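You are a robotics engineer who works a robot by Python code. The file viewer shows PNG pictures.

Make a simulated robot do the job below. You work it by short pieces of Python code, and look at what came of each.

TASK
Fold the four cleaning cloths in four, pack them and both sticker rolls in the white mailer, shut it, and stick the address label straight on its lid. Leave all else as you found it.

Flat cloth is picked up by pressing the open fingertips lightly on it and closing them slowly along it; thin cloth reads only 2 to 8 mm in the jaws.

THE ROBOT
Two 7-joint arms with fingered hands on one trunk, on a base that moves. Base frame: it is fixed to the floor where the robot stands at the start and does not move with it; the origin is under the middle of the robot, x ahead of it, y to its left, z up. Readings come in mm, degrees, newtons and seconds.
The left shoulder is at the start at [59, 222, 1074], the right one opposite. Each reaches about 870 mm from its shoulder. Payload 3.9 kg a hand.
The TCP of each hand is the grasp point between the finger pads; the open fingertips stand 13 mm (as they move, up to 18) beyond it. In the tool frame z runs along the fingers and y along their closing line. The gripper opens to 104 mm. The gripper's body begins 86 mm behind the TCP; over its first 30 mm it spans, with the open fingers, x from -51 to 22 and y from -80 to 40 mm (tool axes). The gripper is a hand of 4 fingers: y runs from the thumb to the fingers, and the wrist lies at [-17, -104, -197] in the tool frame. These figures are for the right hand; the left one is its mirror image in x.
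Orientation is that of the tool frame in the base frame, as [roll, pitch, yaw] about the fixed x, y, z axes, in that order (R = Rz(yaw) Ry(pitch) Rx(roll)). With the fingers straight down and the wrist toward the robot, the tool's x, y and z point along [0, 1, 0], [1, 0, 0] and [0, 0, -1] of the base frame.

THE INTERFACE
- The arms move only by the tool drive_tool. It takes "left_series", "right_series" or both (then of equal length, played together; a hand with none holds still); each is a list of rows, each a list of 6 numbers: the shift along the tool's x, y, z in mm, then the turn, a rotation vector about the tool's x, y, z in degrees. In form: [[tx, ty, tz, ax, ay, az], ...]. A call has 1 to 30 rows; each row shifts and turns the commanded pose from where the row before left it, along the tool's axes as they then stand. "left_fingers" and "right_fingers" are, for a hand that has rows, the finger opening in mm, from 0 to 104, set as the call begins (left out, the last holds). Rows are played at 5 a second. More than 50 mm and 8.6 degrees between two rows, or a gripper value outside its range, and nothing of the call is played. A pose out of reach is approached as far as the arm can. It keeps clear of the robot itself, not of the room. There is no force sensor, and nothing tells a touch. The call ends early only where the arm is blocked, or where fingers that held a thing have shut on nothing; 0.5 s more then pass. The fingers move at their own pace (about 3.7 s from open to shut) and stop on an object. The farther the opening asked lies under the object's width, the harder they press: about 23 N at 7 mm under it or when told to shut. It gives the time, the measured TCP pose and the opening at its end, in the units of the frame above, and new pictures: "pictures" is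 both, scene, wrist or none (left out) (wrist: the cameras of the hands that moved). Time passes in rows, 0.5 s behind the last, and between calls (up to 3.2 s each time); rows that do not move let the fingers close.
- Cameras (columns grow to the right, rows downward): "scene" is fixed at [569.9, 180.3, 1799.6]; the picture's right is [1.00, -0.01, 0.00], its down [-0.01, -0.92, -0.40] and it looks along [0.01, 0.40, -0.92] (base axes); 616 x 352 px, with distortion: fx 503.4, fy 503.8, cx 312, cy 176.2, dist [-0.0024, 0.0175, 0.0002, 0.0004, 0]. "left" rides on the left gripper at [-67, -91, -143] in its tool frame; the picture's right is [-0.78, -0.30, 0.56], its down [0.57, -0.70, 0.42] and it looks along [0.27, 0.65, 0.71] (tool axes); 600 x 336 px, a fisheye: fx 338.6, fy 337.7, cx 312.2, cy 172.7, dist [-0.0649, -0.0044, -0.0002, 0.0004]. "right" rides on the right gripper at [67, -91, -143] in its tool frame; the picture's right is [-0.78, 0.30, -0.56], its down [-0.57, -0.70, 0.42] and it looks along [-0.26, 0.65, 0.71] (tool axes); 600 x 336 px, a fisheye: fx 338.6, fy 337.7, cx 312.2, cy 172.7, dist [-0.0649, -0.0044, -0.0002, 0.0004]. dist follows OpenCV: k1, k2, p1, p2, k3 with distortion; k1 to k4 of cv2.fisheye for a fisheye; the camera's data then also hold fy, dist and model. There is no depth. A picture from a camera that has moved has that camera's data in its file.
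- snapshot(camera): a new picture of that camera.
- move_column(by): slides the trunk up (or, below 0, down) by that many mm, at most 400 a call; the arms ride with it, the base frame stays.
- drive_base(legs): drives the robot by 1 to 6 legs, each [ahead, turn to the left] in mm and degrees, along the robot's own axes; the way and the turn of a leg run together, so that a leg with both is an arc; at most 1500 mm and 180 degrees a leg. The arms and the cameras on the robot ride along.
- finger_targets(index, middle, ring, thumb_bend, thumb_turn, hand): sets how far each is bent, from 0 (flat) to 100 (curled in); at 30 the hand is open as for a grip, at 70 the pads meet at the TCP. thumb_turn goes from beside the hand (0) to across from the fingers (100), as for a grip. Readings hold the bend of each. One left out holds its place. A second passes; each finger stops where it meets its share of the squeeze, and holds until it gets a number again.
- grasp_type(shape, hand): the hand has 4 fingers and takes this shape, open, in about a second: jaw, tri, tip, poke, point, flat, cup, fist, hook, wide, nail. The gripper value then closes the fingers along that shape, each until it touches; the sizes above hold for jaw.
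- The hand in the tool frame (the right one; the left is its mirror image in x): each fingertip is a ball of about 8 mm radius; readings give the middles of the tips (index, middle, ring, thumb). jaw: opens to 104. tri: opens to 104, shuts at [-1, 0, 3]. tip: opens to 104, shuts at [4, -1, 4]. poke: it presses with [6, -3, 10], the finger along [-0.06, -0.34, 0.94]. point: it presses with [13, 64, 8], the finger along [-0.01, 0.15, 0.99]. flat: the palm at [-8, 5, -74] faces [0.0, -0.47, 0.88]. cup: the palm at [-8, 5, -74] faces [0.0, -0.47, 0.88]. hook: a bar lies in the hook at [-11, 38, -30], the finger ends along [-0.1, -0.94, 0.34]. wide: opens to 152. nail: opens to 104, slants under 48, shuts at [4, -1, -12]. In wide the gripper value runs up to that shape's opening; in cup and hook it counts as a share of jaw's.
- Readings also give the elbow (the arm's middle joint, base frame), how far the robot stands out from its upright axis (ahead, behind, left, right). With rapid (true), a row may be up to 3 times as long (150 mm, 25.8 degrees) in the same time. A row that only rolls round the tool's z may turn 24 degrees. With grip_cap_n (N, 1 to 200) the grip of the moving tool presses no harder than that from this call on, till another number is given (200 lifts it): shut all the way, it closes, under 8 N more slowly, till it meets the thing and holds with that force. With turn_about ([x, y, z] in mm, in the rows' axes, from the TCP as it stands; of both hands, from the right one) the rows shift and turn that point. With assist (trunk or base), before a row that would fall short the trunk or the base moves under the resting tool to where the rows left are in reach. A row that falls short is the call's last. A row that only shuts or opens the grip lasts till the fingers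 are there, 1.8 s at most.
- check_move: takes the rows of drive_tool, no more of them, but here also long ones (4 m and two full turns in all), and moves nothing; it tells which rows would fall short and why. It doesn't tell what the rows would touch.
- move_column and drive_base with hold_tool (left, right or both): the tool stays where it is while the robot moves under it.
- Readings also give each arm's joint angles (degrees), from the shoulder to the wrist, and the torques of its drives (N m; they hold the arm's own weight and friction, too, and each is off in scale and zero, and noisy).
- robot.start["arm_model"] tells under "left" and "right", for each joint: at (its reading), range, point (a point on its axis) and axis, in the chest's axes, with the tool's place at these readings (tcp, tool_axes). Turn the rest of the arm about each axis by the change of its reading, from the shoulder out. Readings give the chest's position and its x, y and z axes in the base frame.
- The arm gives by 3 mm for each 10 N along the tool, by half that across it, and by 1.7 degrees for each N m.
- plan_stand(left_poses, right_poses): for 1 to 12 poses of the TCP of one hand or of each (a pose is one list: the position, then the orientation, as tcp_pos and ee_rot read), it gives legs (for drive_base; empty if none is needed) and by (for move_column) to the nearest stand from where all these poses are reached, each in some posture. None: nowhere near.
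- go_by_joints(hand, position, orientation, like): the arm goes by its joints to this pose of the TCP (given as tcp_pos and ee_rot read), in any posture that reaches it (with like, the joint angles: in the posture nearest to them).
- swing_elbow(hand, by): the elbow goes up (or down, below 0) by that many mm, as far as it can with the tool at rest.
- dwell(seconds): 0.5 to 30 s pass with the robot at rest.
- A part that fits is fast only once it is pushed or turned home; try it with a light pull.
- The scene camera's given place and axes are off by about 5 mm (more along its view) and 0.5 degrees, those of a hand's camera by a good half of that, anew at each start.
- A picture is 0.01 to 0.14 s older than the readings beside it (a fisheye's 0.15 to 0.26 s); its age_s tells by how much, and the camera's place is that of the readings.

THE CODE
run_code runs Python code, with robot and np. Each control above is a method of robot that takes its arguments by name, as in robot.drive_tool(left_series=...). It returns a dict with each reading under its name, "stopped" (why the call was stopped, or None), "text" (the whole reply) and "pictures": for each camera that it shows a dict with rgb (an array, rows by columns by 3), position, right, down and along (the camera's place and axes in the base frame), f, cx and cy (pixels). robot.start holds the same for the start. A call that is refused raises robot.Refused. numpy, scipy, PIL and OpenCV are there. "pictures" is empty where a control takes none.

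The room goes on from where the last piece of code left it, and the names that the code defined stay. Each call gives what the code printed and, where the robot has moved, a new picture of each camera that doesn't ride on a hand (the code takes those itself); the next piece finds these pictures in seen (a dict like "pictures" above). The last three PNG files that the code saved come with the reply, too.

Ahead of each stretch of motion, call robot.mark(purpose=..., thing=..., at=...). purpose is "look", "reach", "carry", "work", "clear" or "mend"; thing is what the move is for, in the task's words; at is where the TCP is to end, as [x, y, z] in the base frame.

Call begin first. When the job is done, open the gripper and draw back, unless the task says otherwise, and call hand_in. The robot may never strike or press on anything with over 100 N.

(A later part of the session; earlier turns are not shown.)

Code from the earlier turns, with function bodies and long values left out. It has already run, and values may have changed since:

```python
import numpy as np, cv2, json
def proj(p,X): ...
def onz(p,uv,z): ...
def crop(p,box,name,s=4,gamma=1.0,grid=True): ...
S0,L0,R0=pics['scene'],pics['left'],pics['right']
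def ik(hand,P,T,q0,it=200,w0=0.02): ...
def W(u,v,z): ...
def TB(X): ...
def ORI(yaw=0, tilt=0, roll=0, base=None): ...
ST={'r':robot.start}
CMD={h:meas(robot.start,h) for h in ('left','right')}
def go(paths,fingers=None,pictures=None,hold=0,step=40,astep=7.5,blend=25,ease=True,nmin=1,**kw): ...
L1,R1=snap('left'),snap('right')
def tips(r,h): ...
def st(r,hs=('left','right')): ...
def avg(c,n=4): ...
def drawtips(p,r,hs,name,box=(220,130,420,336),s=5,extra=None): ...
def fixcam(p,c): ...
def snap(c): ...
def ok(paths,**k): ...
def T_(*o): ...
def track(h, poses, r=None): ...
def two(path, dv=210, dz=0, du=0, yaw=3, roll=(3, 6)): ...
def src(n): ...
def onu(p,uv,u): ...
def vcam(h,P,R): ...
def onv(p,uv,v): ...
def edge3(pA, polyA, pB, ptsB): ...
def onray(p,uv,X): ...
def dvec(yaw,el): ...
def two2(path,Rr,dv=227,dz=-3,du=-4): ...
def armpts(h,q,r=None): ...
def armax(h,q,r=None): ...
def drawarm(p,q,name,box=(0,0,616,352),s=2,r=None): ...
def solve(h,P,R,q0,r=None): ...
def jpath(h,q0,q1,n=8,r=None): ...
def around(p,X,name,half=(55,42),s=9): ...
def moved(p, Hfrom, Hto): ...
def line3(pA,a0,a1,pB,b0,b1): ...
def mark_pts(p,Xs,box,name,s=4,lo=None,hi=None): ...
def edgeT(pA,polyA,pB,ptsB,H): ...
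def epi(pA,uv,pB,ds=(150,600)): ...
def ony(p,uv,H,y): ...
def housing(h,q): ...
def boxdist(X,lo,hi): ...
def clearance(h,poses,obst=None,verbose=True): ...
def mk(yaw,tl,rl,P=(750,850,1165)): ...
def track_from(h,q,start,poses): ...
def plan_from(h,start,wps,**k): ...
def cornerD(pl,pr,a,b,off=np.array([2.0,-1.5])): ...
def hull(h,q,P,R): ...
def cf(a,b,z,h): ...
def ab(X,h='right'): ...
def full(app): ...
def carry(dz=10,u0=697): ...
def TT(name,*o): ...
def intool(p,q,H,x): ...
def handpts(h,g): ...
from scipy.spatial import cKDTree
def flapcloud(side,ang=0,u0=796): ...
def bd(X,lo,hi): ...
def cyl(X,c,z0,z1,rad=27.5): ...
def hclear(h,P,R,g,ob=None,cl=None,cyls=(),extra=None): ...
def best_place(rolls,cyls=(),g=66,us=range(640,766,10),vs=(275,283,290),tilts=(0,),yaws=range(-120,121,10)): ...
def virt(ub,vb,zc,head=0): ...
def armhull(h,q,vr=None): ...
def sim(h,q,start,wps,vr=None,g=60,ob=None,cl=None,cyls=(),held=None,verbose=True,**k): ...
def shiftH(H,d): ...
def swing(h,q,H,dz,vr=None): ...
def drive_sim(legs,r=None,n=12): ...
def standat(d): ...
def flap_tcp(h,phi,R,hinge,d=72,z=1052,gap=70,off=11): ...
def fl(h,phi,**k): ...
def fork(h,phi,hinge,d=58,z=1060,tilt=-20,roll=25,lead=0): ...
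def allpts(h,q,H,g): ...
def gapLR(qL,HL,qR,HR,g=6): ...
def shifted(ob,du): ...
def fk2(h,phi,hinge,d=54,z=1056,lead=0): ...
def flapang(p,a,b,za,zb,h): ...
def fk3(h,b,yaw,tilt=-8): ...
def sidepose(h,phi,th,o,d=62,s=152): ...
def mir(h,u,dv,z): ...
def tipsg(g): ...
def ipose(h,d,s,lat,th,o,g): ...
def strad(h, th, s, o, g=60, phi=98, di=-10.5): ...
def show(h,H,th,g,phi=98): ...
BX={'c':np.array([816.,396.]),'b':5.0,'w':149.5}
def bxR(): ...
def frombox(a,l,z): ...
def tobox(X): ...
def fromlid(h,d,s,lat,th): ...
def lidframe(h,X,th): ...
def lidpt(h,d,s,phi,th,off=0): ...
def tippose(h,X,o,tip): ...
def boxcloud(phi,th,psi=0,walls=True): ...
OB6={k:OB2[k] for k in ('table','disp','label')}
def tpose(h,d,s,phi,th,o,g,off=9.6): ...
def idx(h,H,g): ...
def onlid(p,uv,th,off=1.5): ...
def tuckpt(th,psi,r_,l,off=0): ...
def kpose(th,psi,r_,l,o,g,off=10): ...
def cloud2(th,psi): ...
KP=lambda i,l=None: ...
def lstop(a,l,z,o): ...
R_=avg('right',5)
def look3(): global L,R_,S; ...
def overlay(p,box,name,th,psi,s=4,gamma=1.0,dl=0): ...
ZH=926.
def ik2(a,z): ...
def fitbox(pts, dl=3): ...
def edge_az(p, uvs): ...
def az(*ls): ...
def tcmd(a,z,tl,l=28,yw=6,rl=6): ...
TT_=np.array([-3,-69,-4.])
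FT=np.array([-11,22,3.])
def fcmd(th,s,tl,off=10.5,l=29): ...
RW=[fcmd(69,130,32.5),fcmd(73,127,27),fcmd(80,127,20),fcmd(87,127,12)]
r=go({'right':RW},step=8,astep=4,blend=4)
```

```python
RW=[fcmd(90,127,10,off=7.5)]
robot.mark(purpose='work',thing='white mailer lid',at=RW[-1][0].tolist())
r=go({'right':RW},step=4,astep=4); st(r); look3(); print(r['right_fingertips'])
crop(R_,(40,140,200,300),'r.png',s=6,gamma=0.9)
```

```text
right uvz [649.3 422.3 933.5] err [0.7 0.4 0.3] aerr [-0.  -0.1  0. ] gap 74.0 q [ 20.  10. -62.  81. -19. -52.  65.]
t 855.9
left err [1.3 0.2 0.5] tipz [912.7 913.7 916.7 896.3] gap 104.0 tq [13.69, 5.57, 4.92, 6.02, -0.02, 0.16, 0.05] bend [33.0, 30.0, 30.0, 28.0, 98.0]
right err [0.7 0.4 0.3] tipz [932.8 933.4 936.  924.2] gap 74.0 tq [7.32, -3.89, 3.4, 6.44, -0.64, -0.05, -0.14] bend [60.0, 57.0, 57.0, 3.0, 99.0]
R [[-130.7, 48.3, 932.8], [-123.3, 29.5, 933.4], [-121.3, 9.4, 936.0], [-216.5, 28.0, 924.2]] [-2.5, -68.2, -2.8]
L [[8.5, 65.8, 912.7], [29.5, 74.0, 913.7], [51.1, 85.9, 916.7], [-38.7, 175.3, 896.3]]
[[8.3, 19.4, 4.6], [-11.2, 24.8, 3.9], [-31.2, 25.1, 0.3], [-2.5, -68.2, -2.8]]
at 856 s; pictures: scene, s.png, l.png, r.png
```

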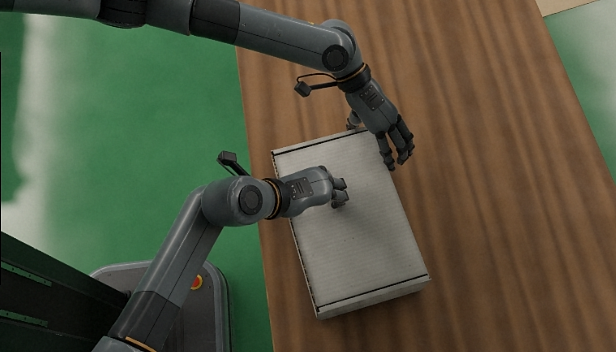

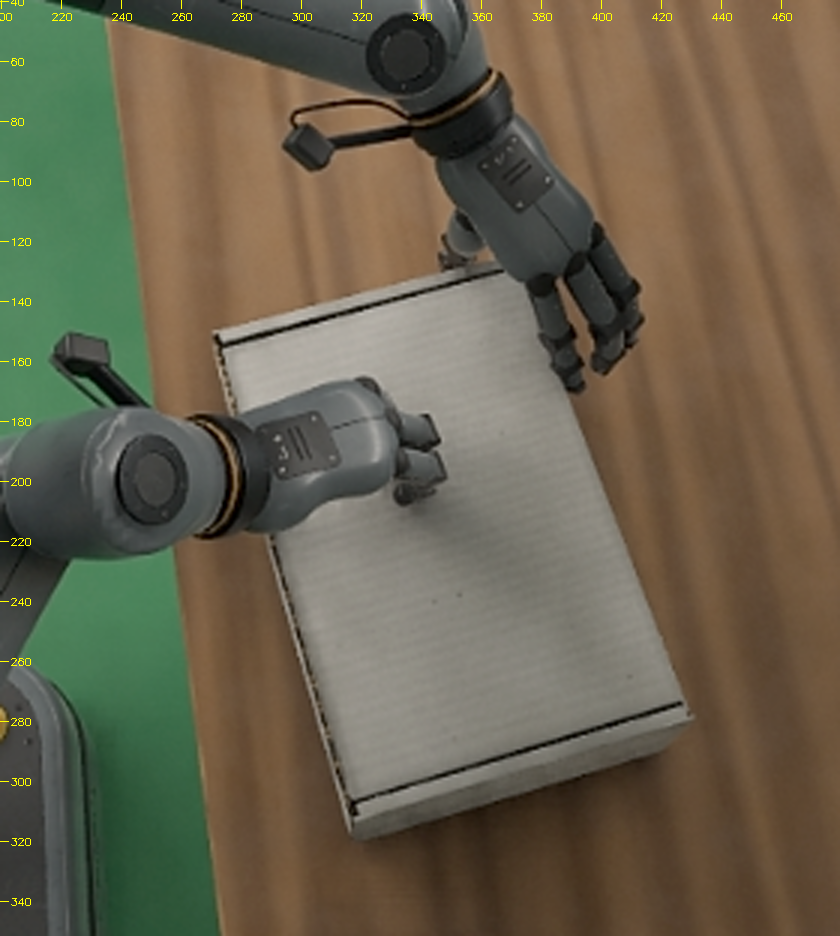

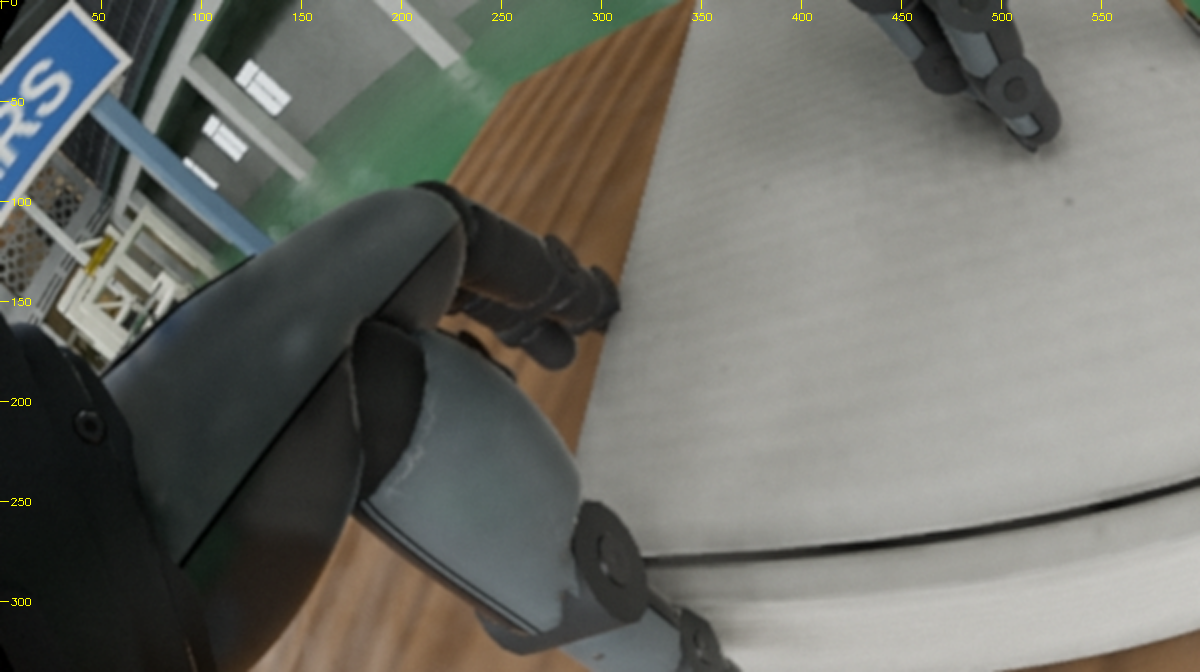

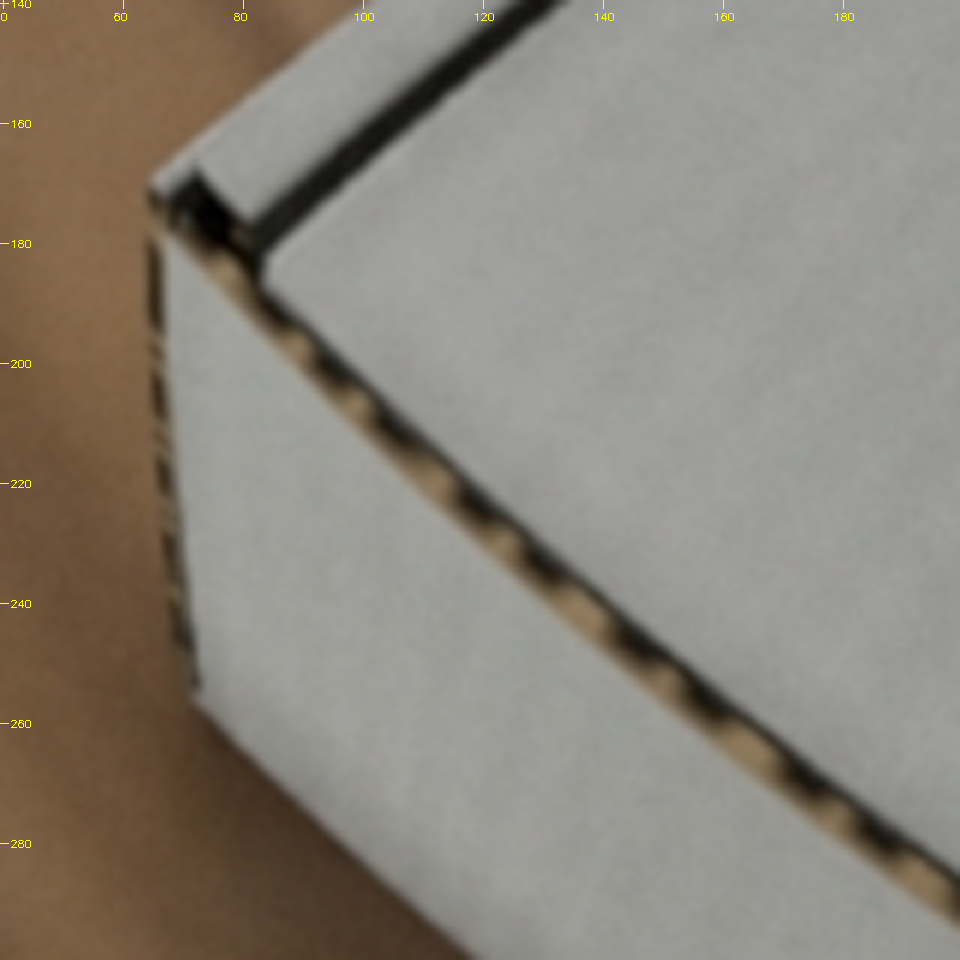

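```python
RW=[fcmd(90,127,10,off=4)]
robot.mark(purpose='work',thing='white mailer lid',at=RW[-1][0].tolist())
r=go({'right':RW},step=4,astep=4); st(r); look3(); print(r['right_fingertips'])
crop(R_,(40,140,200,300),'r.png',s=6,gamma=0.9)
```

```text
right uvz [649.1 422.1 931.1] err [0.5 0.3 1.4] aerr [-0.  -0.2  0. ] gap 73.8 q [ 20.  10. -62.  81. -19. -51.  66.]
t 856.6
left err [0.9 0.5 0.3] tipz [913.4 913.4 916.4 896.2] gap 104.0 tq [15.09, 4.42, 4.91, 6.05, 0.16, 0.16, 0.04] bend [33.0, 30.0, 30.0, 28.0, 98.0]
right err [0.5 0.3 1.4] tipz [929.  931.1 933.7 921.7] gap 73.8 tq [6.67, -4.02, 2.7, 5.56, -0.48, 0.14, -0.06] bend [60.0, 57.0, 57.0, 3.0, 99.0]
R [[-131.7, 48.0, 929.0], [-123.6, 29.4, 931.1], [-121.6, 9.3, 933.7], [-216.7, 27.9, 921.7]] [-2.5, -68.2, -2.8]
L [[7.5, 66.8, 913.4], [29.2, 74.3, 913.4], [50.8, 86.2, 916.4], [-39.1, 175.6, 896.2]]
[[8.1, 18.4, 5.9], [-11.2, 24.8, 3.9], [-31.2, 25.1, 0.3], [-2.5, -68.2, -2.8]]
at 857 s; pictures: scene, s.png, l.png, r.png
```

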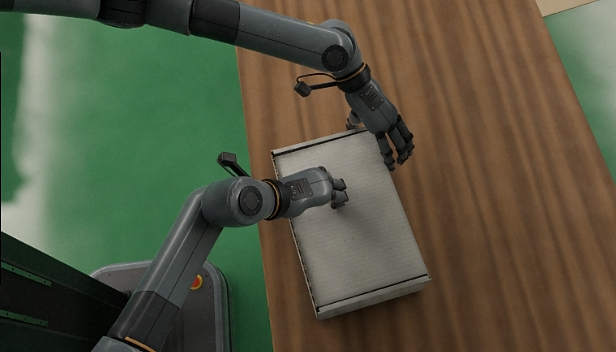

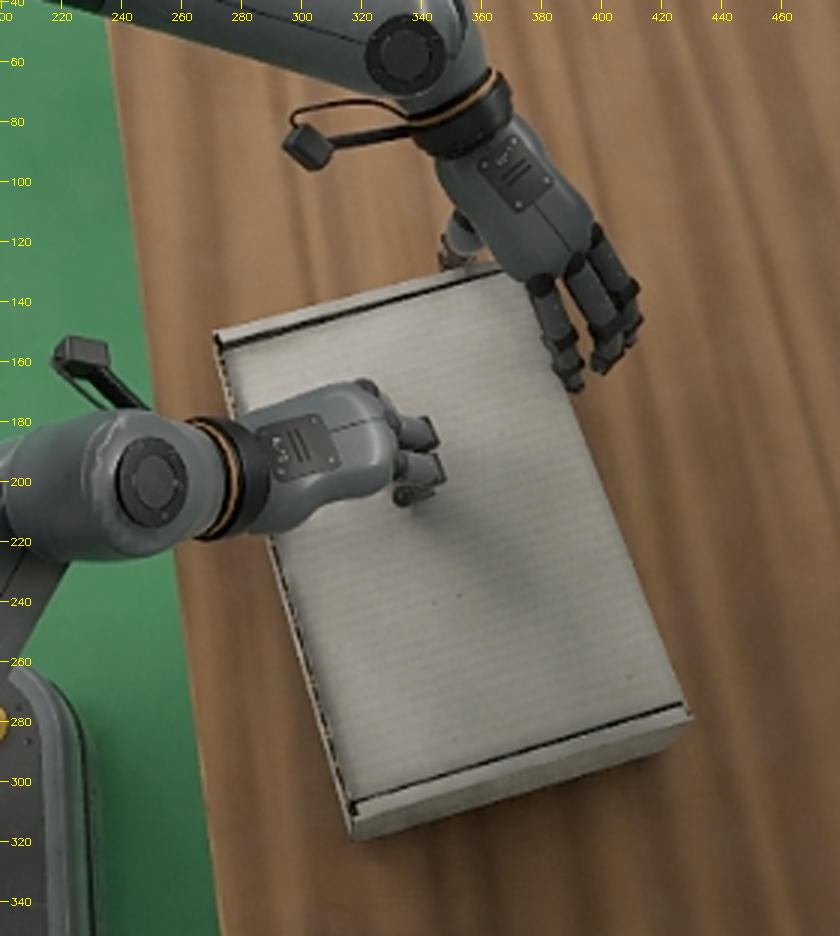

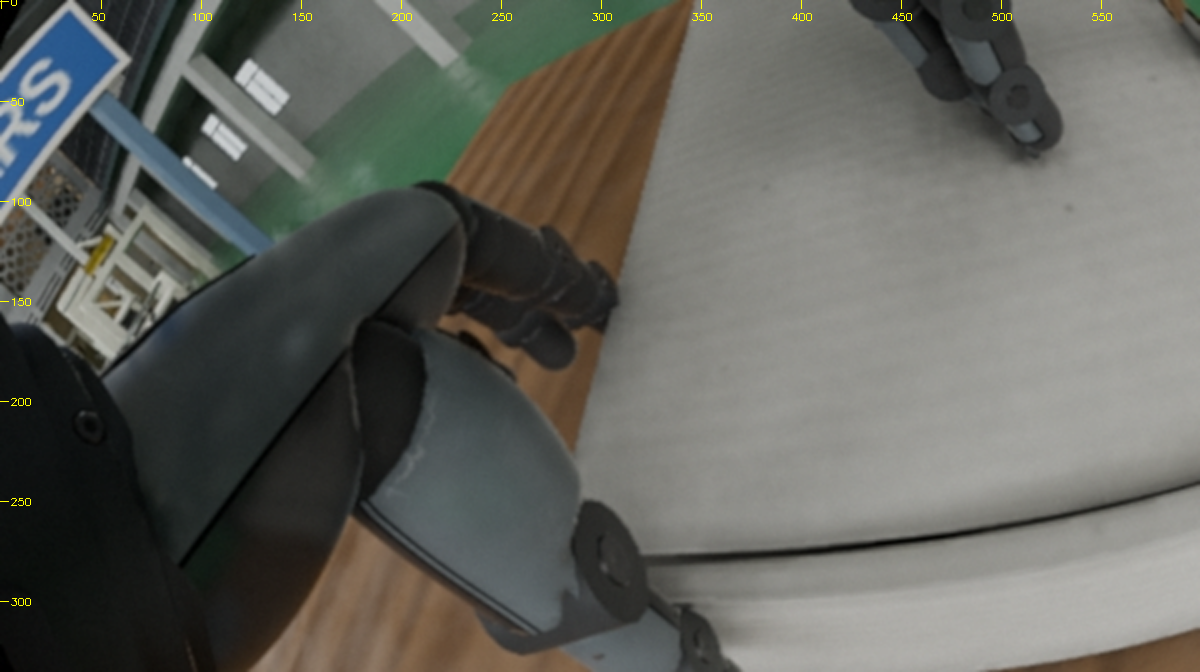

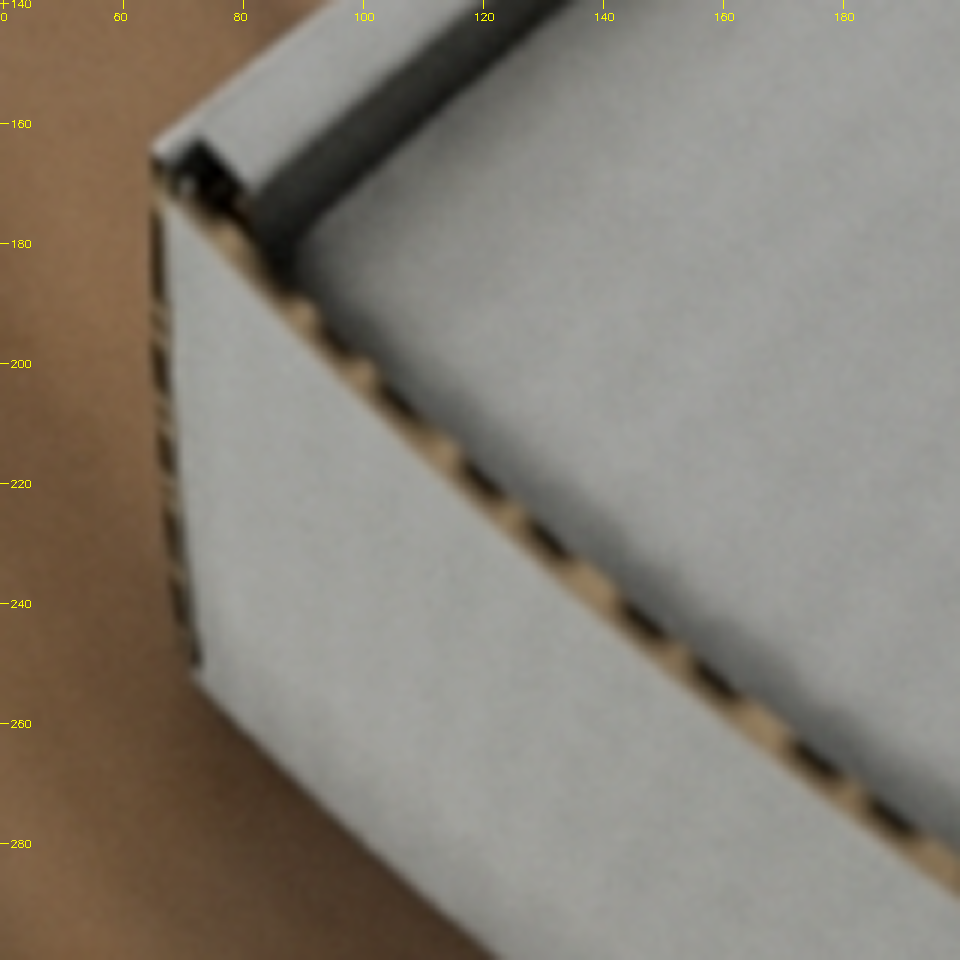

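```python
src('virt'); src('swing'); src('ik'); print(OB6)
S=avg('scene',6)
BX['c'],BX['b']=fitbox([((-202.5,159.5),(270.6,149.3)),((-202.5,-159.5),(316.2,310.7)),((2.5,-159.5),(430.3,278.7))])
def boxwalls():
    return {'box':cKDTree(np.array([frombox(a,l,z) for a in np.arange(-202,3,4.) for l in np.arange(-159,160,4.) for z in (922,)]+[frombox(-202,l,z) for l in np.arange(-159,160,4.) for z in np.arange(824,923,5.)]+[frombox(a,l,z) for a in np.arange(-202,3,4.) for l in (-159,159) for z in np.arange(824,926,5.)]))}
CB=boxwalls()
def P_(u,v,z,yaw,tilt,roll=0): return (W(u,v,z),ORI(yaw,tilt,roll))
for zc in (1411,1300,1220,1150):
  for tg in (70,80):
    vr=virt(126,349,zc,6.1); print('== chest',zc,'tilt',tg)
    q=np.array(r['right_joint angles']); H0=CMD['right']; H1=(H0[0]+[0,0,40],H0[1])
    # lower the trunk under the held tool
    for z in np.linspace(1411,zc,8):
        v_=virt(126,349,z,6.1); C=np.array(v_['chest position']); A=np.array(v_['chest axes']); q,e,ea=ik('right',A@(H1[0]-C),A@H1[1],q,it=10,w0=0)
    q,H,_=sim('right',q,H1,[P_(590,250,990,3,35),P_(510,110,915,-4.7,tg),P_(558,98,903,-4.7,tg)],vr=vr,g=30,ob=OB6,cl=CB)
    q,H,_=sim('right',q,H,[P_(570,98,960,-4.7,tg-10),P_(620,300,990,3,tg-15),P_(660,385,960,6.4,tg-20)],vr=vr,g=0,ob=OB6,cl=CB)
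```

```text
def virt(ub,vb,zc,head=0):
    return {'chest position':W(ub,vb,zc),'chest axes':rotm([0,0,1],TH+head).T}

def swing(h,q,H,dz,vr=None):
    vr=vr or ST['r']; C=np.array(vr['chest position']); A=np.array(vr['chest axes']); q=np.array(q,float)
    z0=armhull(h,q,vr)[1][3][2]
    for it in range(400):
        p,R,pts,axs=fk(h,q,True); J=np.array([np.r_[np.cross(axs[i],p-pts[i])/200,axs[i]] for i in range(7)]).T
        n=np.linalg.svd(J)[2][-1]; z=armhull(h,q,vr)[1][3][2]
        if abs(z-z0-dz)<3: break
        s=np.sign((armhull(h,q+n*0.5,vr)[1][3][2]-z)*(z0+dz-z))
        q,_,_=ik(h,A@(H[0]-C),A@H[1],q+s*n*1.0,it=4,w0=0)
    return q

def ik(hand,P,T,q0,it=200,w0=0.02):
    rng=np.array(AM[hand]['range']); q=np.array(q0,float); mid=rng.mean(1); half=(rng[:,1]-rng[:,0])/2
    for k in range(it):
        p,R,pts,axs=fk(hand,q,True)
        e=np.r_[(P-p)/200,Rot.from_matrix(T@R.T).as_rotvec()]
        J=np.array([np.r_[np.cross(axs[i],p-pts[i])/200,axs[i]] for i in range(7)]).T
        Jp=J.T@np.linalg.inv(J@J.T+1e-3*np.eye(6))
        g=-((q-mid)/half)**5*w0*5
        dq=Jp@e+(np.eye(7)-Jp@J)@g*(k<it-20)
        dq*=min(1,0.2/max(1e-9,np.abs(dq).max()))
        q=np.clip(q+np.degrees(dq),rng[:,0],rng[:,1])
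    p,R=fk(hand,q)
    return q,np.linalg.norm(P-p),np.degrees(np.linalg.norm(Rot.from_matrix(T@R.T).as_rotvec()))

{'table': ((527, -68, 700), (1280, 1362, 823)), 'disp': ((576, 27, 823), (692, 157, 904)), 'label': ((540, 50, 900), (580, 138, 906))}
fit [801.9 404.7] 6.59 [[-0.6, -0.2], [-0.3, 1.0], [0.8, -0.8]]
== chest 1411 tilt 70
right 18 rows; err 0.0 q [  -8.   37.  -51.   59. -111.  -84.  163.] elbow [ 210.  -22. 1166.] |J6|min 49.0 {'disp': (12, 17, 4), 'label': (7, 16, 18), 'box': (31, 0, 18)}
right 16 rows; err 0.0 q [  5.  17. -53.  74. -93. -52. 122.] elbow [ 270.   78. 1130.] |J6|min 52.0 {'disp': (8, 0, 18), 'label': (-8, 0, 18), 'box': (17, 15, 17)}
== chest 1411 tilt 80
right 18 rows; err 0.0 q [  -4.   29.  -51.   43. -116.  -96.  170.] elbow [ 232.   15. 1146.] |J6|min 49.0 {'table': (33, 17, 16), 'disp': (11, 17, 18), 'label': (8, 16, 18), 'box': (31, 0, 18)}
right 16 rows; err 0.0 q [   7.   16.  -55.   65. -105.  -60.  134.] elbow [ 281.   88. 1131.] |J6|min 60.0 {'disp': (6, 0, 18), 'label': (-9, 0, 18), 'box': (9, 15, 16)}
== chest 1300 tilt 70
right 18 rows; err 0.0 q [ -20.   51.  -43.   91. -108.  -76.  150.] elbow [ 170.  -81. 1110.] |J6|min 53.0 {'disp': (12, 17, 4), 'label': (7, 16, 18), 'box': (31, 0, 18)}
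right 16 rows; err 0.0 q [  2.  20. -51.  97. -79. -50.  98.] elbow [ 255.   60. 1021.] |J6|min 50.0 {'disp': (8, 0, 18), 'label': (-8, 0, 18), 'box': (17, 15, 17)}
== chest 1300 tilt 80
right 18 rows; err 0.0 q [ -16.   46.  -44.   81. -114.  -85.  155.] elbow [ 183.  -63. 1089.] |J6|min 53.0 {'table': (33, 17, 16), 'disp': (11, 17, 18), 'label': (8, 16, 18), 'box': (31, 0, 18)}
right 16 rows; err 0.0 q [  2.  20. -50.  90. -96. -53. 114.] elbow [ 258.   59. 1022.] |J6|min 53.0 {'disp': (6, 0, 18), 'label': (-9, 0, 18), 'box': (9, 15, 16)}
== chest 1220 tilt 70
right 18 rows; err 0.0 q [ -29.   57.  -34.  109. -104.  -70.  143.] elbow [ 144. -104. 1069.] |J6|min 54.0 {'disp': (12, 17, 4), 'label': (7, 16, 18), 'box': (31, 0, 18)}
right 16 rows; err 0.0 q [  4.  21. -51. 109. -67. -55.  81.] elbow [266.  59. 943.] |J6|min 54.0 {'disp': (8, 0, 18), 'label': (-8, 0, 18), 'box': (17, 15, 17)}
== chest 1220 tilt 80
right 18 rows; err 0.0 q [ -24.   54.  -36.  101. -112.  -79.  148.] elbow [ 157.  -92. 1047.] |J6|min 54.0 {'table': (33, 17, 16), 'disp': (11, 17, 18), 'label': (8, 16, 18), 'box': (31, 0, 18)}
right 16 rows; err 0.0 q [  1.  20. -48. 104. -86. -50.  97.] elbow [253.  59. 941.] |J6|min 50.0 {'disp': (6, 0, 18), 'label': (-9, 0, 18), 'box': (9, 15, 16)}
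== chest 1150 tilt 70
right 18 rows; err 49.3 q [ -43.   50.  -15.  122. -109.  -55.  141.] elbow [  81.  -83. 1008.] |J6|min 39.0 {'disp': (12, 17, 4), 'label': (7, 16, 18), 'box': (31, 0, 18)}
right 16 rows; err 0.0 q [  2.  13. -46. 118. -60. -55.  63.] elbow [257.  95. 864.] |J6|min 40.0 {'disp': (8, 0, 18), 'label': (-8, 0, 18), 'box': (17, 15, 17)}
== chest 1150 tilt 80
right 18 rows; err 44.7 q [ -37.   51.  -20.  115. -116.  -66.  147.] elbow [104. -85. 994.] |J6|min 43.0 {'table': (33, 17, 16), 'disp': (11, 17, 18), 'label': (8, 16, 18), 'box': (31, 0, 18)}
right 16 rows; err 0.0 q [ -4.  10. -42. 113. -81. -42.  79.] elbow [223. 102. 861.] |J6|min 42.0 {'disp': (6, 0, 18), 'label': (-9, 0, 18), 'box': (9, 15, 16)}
at 857 s; pictures: none, as the robot has not moved
```

```python
for zc in (1411,1310):
  for tg in (65,72,80):
    vr=virt(126,349,zc,-2.4); print('== chest',zc,'tilt',tg)
    q=np.array(r['right_joint angles']); H0=CMD['right']; H1=(H0[0]+[0,0,40],H0[1])
    for z in np.linspace(1411,zc,8):
        v_=virt(126,349,z,-2.4); C=np.array(v_['chest position']); A=np.array(v_['chest axes']); q,e,ea=ik('right',A@(H1[0]-C),A@H1[1],q,it=10,w0=0)
    wp=[P_(590,250,990,3,35),P_(505,110,920,-4.7,tg),P_(558,98,903,-4.7,tg)]
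    q,H,_=sim('right',q,H1,wp,vr=vr,g=30,ob=OB6,cl=CB)
    q,H,_=sim('right',q,H,[P_(570,98,960,-4.7,tg-10),P_(620,300,990,3,tg-15),P_(660,385,960,6.4,tg-20)],vr=vr,g=0,ob=OB6,cl=CB)
    if zc==1411: print(ok({'right':[H1]+wp}))
for n in ('R0','R1'):
    p=globals()[n]; print(n,TB(p['position']).round(),proj(p,W(600,95,903)))
crop(R1,(0,0,600,336),'r.png',s=2); crop(R0,(0,0,600,336),'r0.png',s=2)
```

```text
== chest 1411 tilt 65
right 18 rows; err 0.0 q [  -3.   38.  -57.   64. -110.  -75.  160.] elbow [ 182.  -35. 1167.] |J6|min 45.0 {'disp': (10, 17, 4), 'label': (6, 16, 18), 'box': (31, 0, 18)}
right 16 rows; err 0.0 q [  9.  12. -57.  72. -87. -46. 115.] elbow [ 250.   87. 1129.] |J6|min 46.0 {'disp': (9, 0, 18), 'label': (-8, 0, 18), 'box': (20, 15, 17)}
ok
== chest 1411 tilt 72
right 18 rows; err 0.0 q [  -0.   33.  -57.   54. -114.  -83.  164.] elbow [ 196.  -14. 1155.] |J6|min 45.0 {'disp': (12, 17, 4), 'label': (7, 16, 18), 'box': (31, 0, 18)}
right 16 rows; err 0.0 q [ 11.  12. -58.  66. -97. -50. 126.] elbow [ 257.   89. 1130.] |J6|min 50.0 {'disp': (8, 0, 18), 'label': (-9, 0, 18), 'box': (16, 15, 17)}
ok
== chest 1411 tilt 80
right 18 rows; err 0.0 q [   3.   26.  -56.   40. -118.  -93.  170.] elbow [ 217.   18. 1142.] |J6|min 45.0 {'table': (33, 17, 16), 'disp': (11, 17, 18), 'label': (7, 16, 18), 'box': (31, 0, 18)}
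right 16 rows; err 0.0 q [  13.   10.  -59.   59. -107.  -57.  136.] elbow [ 268.   98. 1132.] |J6|min 57.0 {'disp': (6, 0, 18), 'label': (-9, 0, 18), 'box': (9, 15, 16)}
ok
== chest 1310 tilt 65
right 18 rows; err 0.0 q [ -12.   50.  -49.   92. -106.  -66.  148.] elbow [ 142.  -82. 1108.] |J6|min 48.0 {'disp': (10, 17, 4), 'label': (6, 16, 18), 'box': (31, 0, 18)}
right 16 rows; err 0.0 q [  7.  14. -56.  92. -71. -48.  91.] elbow [ 241.   74. 1028.] |J6|min 48.0 {'disp': (9, 0, 18), 'label': (-8, 0, 18), 'box': (20, 15, 17)}
== chest 1310 tilt 72
right 18 rows; err 0.0 q [  -9.   47.  -50.   85. -111.  -73.  152.] elbow [ 152.  -71. 1096.] |J6|min 48.0 {'disp': (12, 17, 4), 'label': (7, 16, 18), 'box': (31, 0, 18)}
right 16 rows; err 0.0 q [  7.  15. -55.  88. -85. -46. 103.] elbow [ 237.   73. 1028.] |J6|min 46.0 {'disp': (8, 0, 18), 'label': (-9, 0, 18), 'box': (16, 15, 17)}
== chest 1310 tilt 80
right 18 rows; err 0.0 q [  -6.   43.  -51.   77. -116.  -82.  156.] elbow [ 166.  -56. 1082.] |J6|min 49.0 {'table': (33, 17, 16), 'disp': (11, 17, 18), 'label': (7, 16, 18), 'box': (31, 0, 18)}
right 16 rows; err 0.0 q [  8.  15. -55.  83. -98. -50. 117.] elbow [ 243.   71. 1029.] |J6|min 50.0 {'disp': (6, 0, 18), 'label': (-9, 0, 18), 'box': (9, 15, 16)}
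R0 [ 426.  100. 1189.] [[185.5 161.3]]
R1 [ 378.   17. 1385.] [[107.  193.7]]
at 857 s; pictures: scene, r.png, r0.png
```

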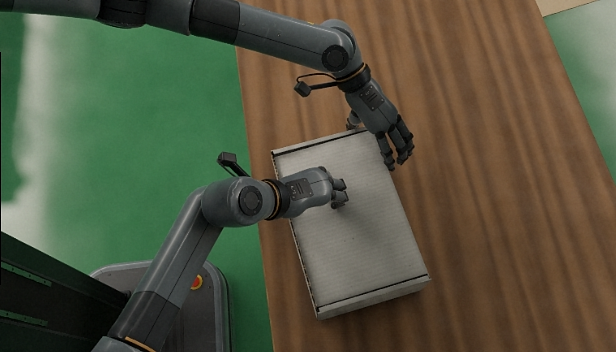

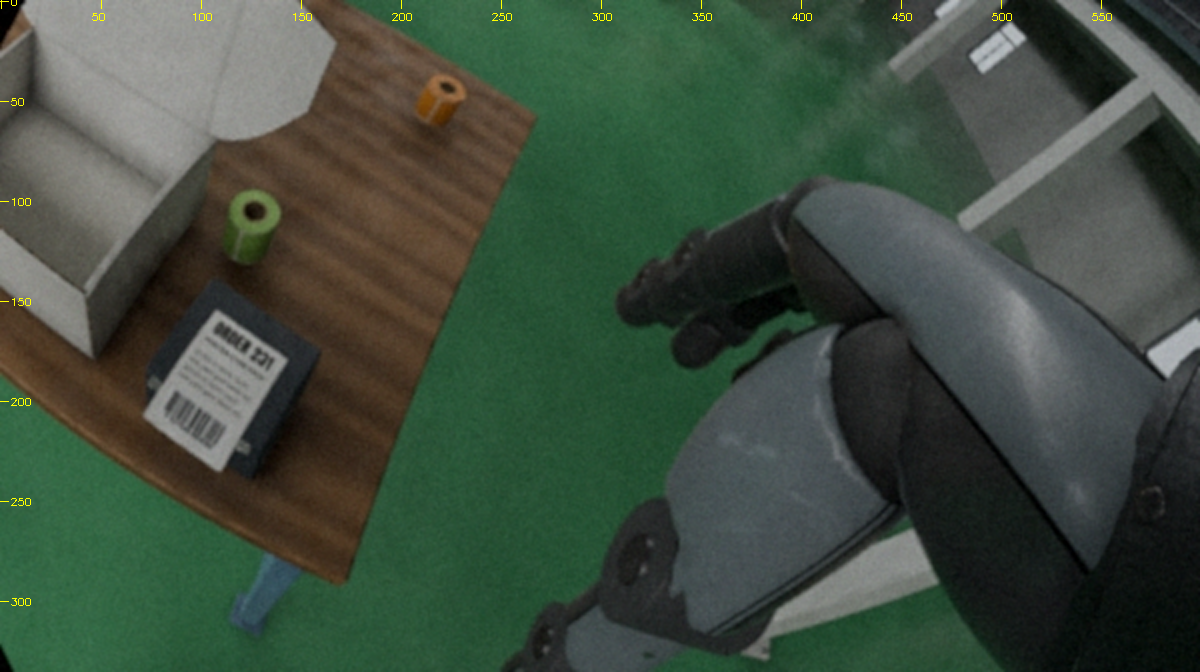

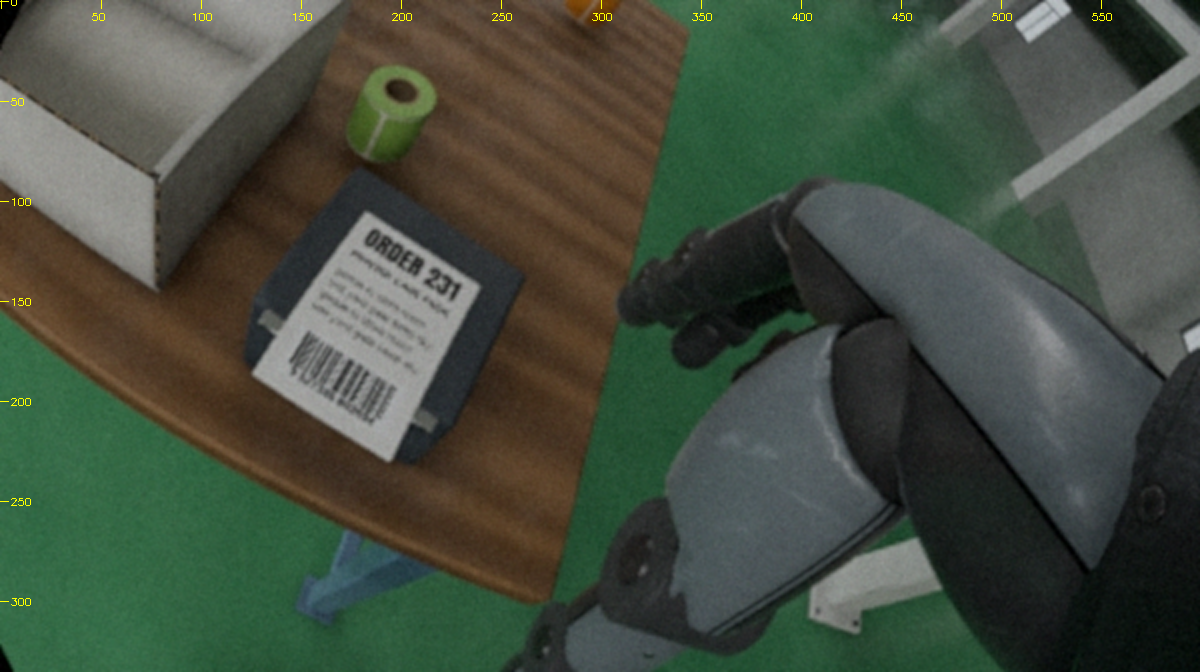

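```python
H0=CMD['right']; HL=CMD['left']
RW=[(H0[0]+W(-12,-5,38)-W(0,0,0),ORI(11,13,3)),P_(575,270,995,4,32,1),P_(515,150,985,-2,48)]
LW=[(HL[0]+W(7,3,22)-W(0,0,0),HL[1]),(HL[0]+W(-5,2,80)-W(0,0,0),HL[1]),(W(*frombox(-65,125,1015)),ORI(BX['b']-50,15,-8))]
sim('right',r['right_joint angles'],H0,RW,g=40,ob=OB6,cl=CB); sim('left',r['left_joint angles'],HL,LW,g=104,ob=OB6,cl=CB)
print(ok({'right':RW,'left':LW}))
robot.mark(purpose='reach',thing='address label',at=RW[-1][0].tolist())
r=go({'right':RW,'left':LW},fingers={'right':40},step=[22,42,42],blend=18); st(r); look3()
```

```text
right 15 rows; err 0.0 q [-16.  52. -53. 104. -93. -56. 132.] elbow [ 119.  -86. 1221.] |J6|min 47.0 {'box': (1, 0, 18)}
left 7 rows; err 0.0 q [ 15.  48. -27.  99.  74. -41. -22.] elbow [ 313.  764. 1223.] |J6|min 41.0 {'box': (-1, 0, 4)}
ok
right uvz [515.5 149.6 984.2] err [ 0.5 -0.4 -0.8] aerr [ 0.1 -0.1  0.1] gap 40.3 q [-16.  52. -53. 104. -94. -56. 132.]
left uvz [ 723.8  518.9 1015.8] err [0.5 0.5 0.8] aerr [ 0.  -0.4  0. ] gap 104.7 q [ 16.  49. -28.  99.  74. -40. -21.]
t 859.2
left err [0.5 0.5 0.8] tipz [1029.9 1026.6 1026.4  998.3] gap 104.7 tq [12.08, 6.25, 7.56, 5.89, -0.38, 0.76, 0.08] bend [31.0, 30.0, 30.0, 28.0, 98.0]
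right err [ 0.5 -0.4 -0.8] tipz [1001.9 1002.1 1004.9  961.1] gap 40.3 tq [0.39, 5.42, 3.48, 6.79, -0.37, -0.81, -0.03] bend [54.0, 55.0, 55.0, 53.0, 100.0]
R [[-291.4, -211.4, 1001.9], [-294.0, -231.1, 1002.1], [-299.5, -251.1, 1004.9], [-331.0, -215.1, 961.1]] [-0.1, -28.8, 2.5]
L [[-37.8, 74.5, 1029.9], [-18.8, 86.6, 1026.6], [0.5, 102.1, 1026.4], [-102.2, 170.5, 998.3]]
at 859 s; pictures: scene, s.png, l.png, r.png
```

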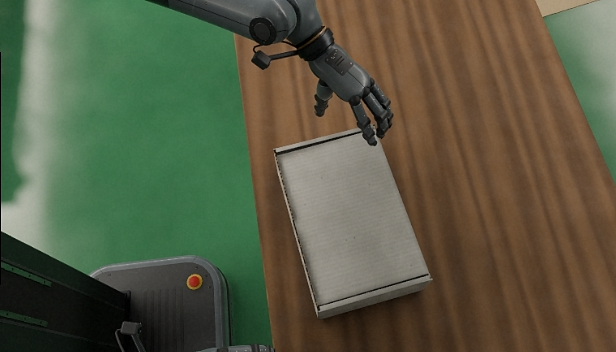

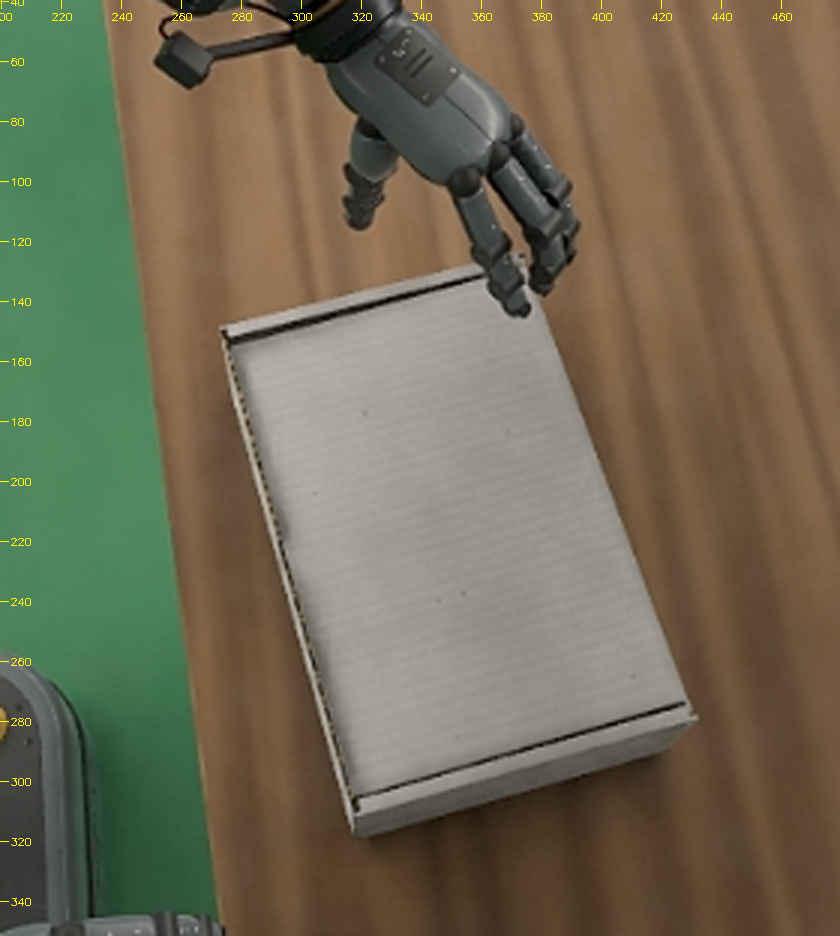

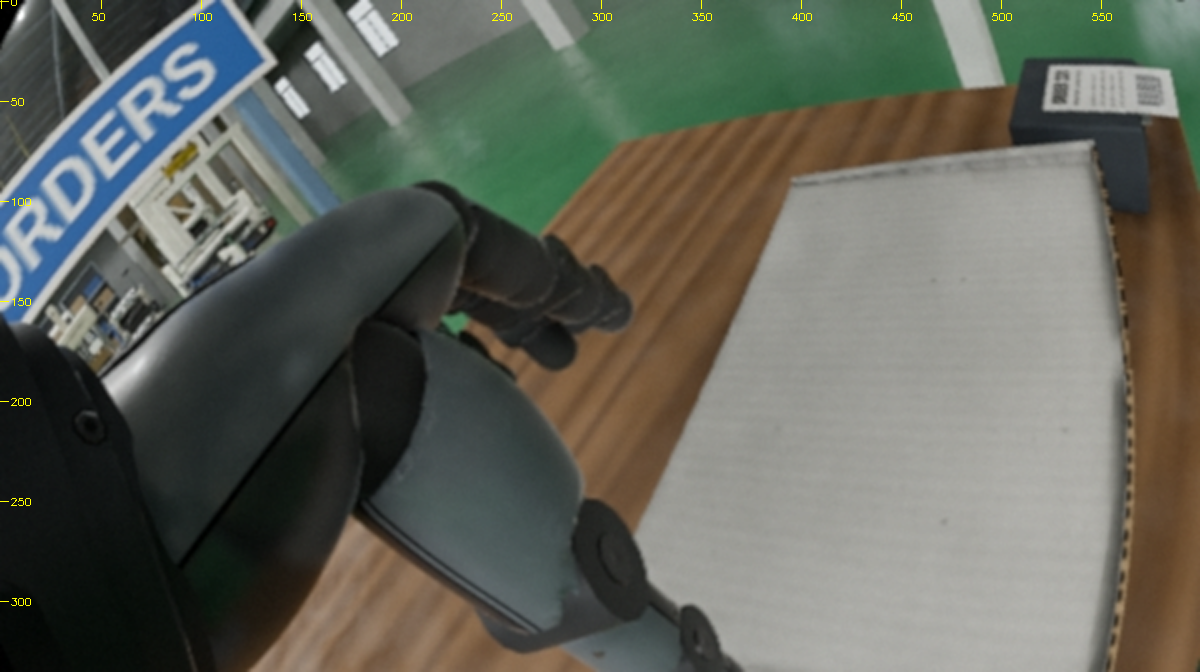

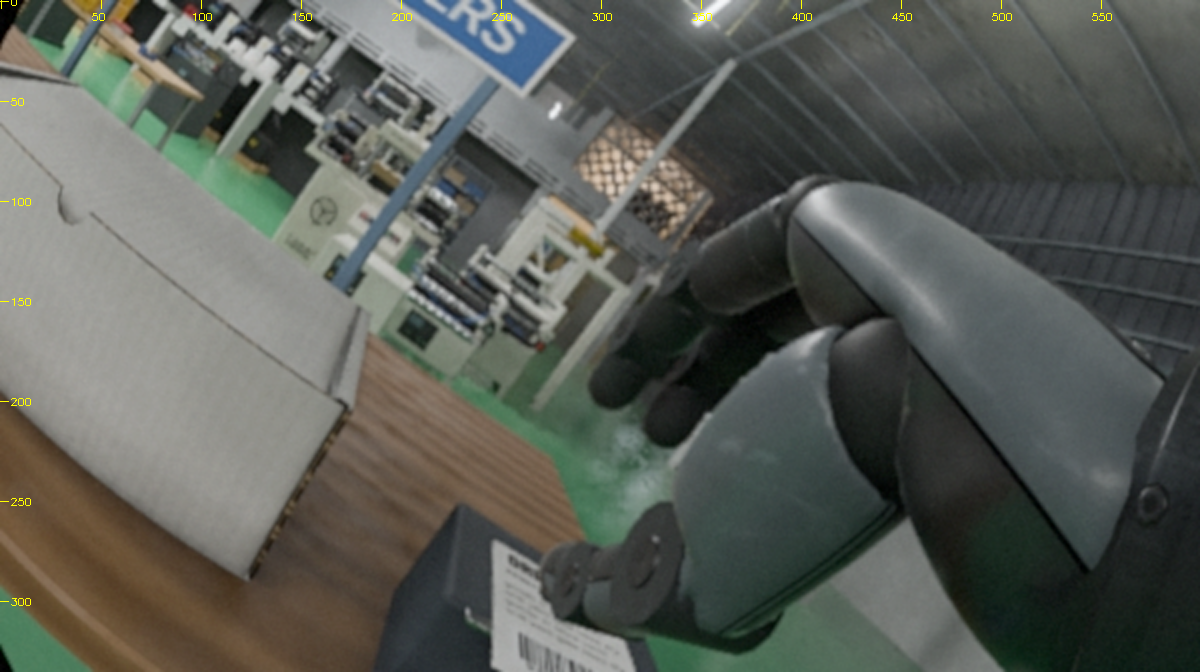

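```python
L=avg('left',6); R_=avg('right',6); Ra=R_; La=L
crop(L,(490,15,600,115),'l.png',s=9); crop(R_,(190,240,350,336),'r.png',s=7)
lab={'FL':(663,128.6),'FR':(657,50.6),'NL':(548,137),'NR':(540,61)}
for k,(u,v) in lab.items(): print(k,proj(L,W(u,v,903.5)).round(1),proj(R_,W(u,v,903.5)).round(1))
```

```text
FL [[520.4  46.2]] [[243.6 256.6]]
FR [[523.8  24.1]] [[305.4 293.4]]
NL [[589.3  47.6]] [[244.  317.4]]
NR [[585.5  25.1]] [[329.3 359.2]]
at 859 s; pictures: l.png, r.png
```

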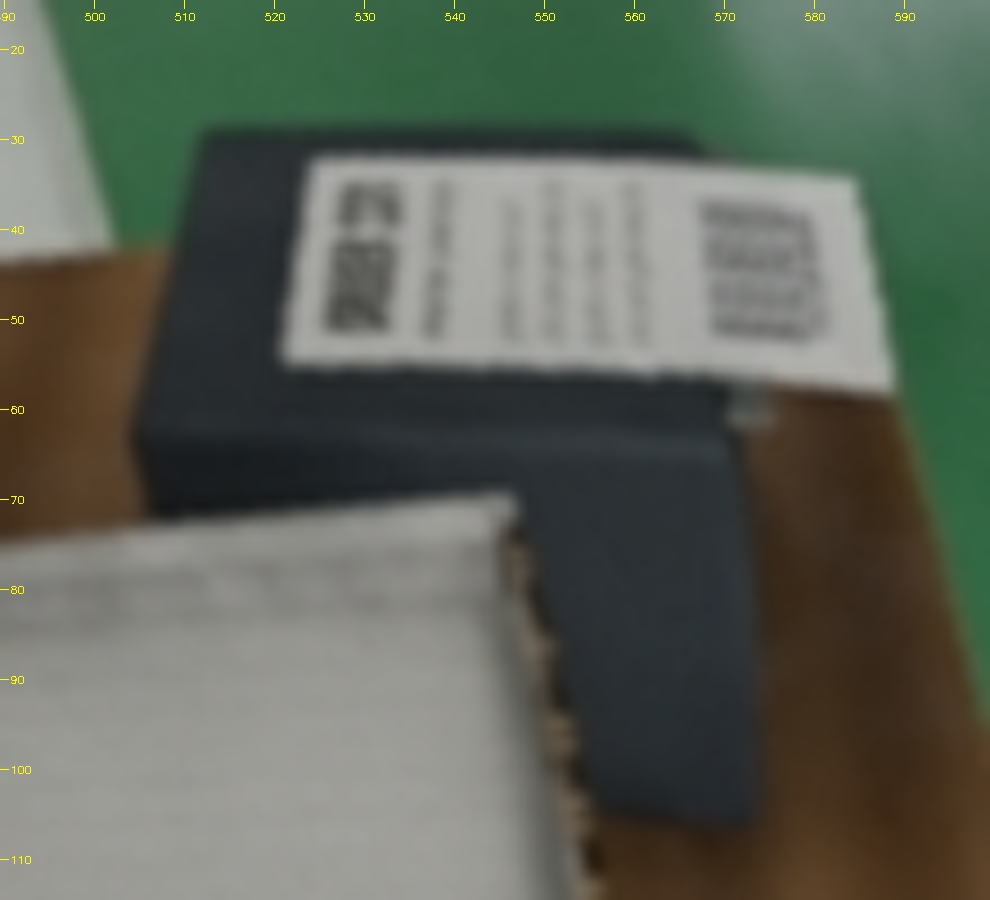

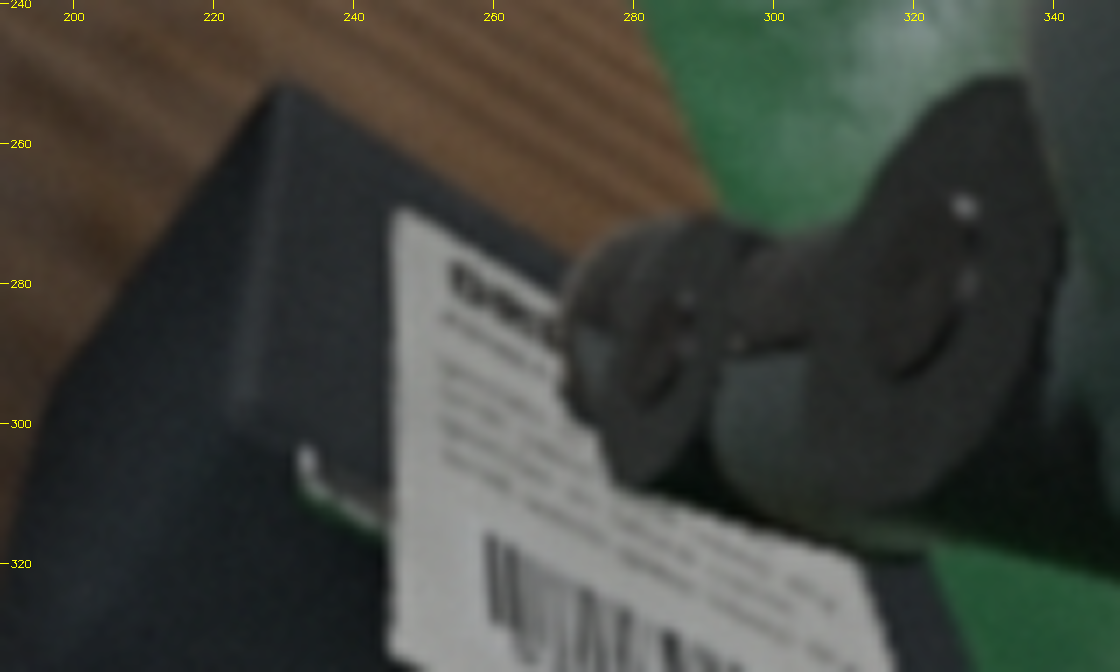

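```python
FL=TT('FL',(La,(520.7,55)),(Ra,(246,268.5)))
NL=TT('NL',(La,(589,58.5)),(Ra,(245,333)))
PB=TT('bar L',(La,(575,62)),(Ra,(232.5,309)))
TT('FL w R0',(R0,(182.3,105.5)),(Ra,(246,268.5))); TT('NL w R0',(R0,(126,187)),(Ra,(245,333)))
TT('FL w R1',(R1,(107.5,154.5)),(Ra,(246,268.5))); TT('NL w R1',(R1,(71.5,207)),(Ra,(245,333)))
TT('FL R0R1',(R1,(107.5,154.5)),(R0,(182.3,105.5)))
for z in (890,895,900):
    print(z,TB(onz(La,[(520.7,55),(524,31.7),(589,58.5),(584.7,34)],z)).round(1)[:,:2].tolist(),TB(onz(Ra,[(246,268.5),(245,333)],z)).round(1)[:,:2].tolist())
    print('  R0',TB(onz(R0,[(182.3,105.5),(240,142.5),(126,187),(195,230.5)],z)).round(1)[:,:2].tolist())
TT('box FR top',(La,(546.5,69.5)),(Ra,(175,203)),(S,(317,310.3)))
print(TB(La['position']),TB(Ra['position']))
```

```text
FL [668.  119.  887.7] 3.2
NL [551.2 128.6 885.5] 4.5
bar L [577.5 138.  885.1] 4.4
FL w R0 [661.1 123.9 896.8] 4.0
NL w R0 [546.1 133.5 895.2] 4.5
FL w R1 [661.4 124.8 897.4] 5.0
NL w R1 [547.5 134.5 895.8] 6.7
FL R0R1 [663.  128.3 899.9] 0.9
890 [[665.8, 131.0], [660.3, 51.7], [551.6, 144.1], [545.0, 66.1]] [[671.7, 116.1], [550.3, 127.6]]
  R0 [[670.2, 128.4], [663.9, 48.7], [551.0, 137.3], [544.3, 58.3]]
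895 [[664.4, 139.9], [659.1, 62.2], [552.6, 152.7], [546.1, 76.3]] [[658.8, 120.4], [542.2, 131.4]]
  R0 [[666.1, 127.9], [660.0, 49.6], [548.9, 136.6], [542.3, 59.0]]
900 [[663.0, 148.8], [657.8, 72.7], [553.5, 161.4], [547.2, 86.5]] [[645.8, 124.7], [534.2, 135.3]]
  R0 [[662.0, 127.4], [656.0, 50.4], [546.8, 136.0], [540.4, 59.7]]
box FR top [621.1 221.1 923.1] 6.5
[ 598.6  572.6 1137.9] [ 352.4  222.  1013.1]
at 859 s; pictures: none, as the robot has not moved
```

```python
crop(Ra,(100,130,220,310),'r.png',s=6)
for z in (926,922):
    print(z,'L',TB(onz(La,[(546.5,69.5),(394.5,89)],z)).round(1).tolist(),'R',TB(onz(Ra,[(176,203),(184.5,156)],z)).round(1).tolist(),'S',TB(onz(S,[(317,310.3),(431,278.7)],z)).round(1).tolist())
print('bottom',TB(onz(Ra,[(124,289.5)],822)).round(1),TB(onz(S,[(318,318.5)],822)).round(1))
print('disp bottom L',TB(onz(La,[(573.5,106.5)],822)).round(1),'R0',TB(onz(R0,[(122.5,180)],822)).round(1))
print('table corner L',TB(onz(La,[(311,71)],822)).round(1),'R',TB(onz(Ra,[(277,229)],822)).round(1),'R0',TB(onz(R0,[(344,17)],822)).round(1),'R1',TB(onz(R1,[(267,58)],822)).round(1))
print(Ra['age_s'] if 'age_s' in Ra else '', r['chest position'], r['robot x, y, heading'])
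```

```text
926 L [[620.9, 231.4, 926.0], [825.6, 252.0, 926.0]] R [[620.7, 215.1, 926.0], [816.3, 236.6, 926.0]] S [[620.2, 224.5, 926.0], [824.7, 245.5, 926.0]]
922 L [[621.3, 225.0, 922.0], [829.9, 245.9, 922.0]] R [[633.0, 214.8, 922.0], [837.6, 237.2, 922.0]] S [[620.3, 225.1, 922.0], [825.8, 246.2, 922.0]]
bottom [[617.9 216.5 822. ]] [[623.1 224.8 822. ]]
disp bottom L [[587.3 165.6 822. ]] R0 [[585.  153.7 822. ]]
table corner L [[1275.7  -56.7  822. ]] R [[1246.5  -78.3  822. ]] R0 [[1268.2  -72.9  822. ]] R1 [[1279.7  -68.2  822. ]]
0.236 [73.4, 364.2, 1411.6] [76.0, 364.6, 6.1]
at 859 s; pictures: r.png
```

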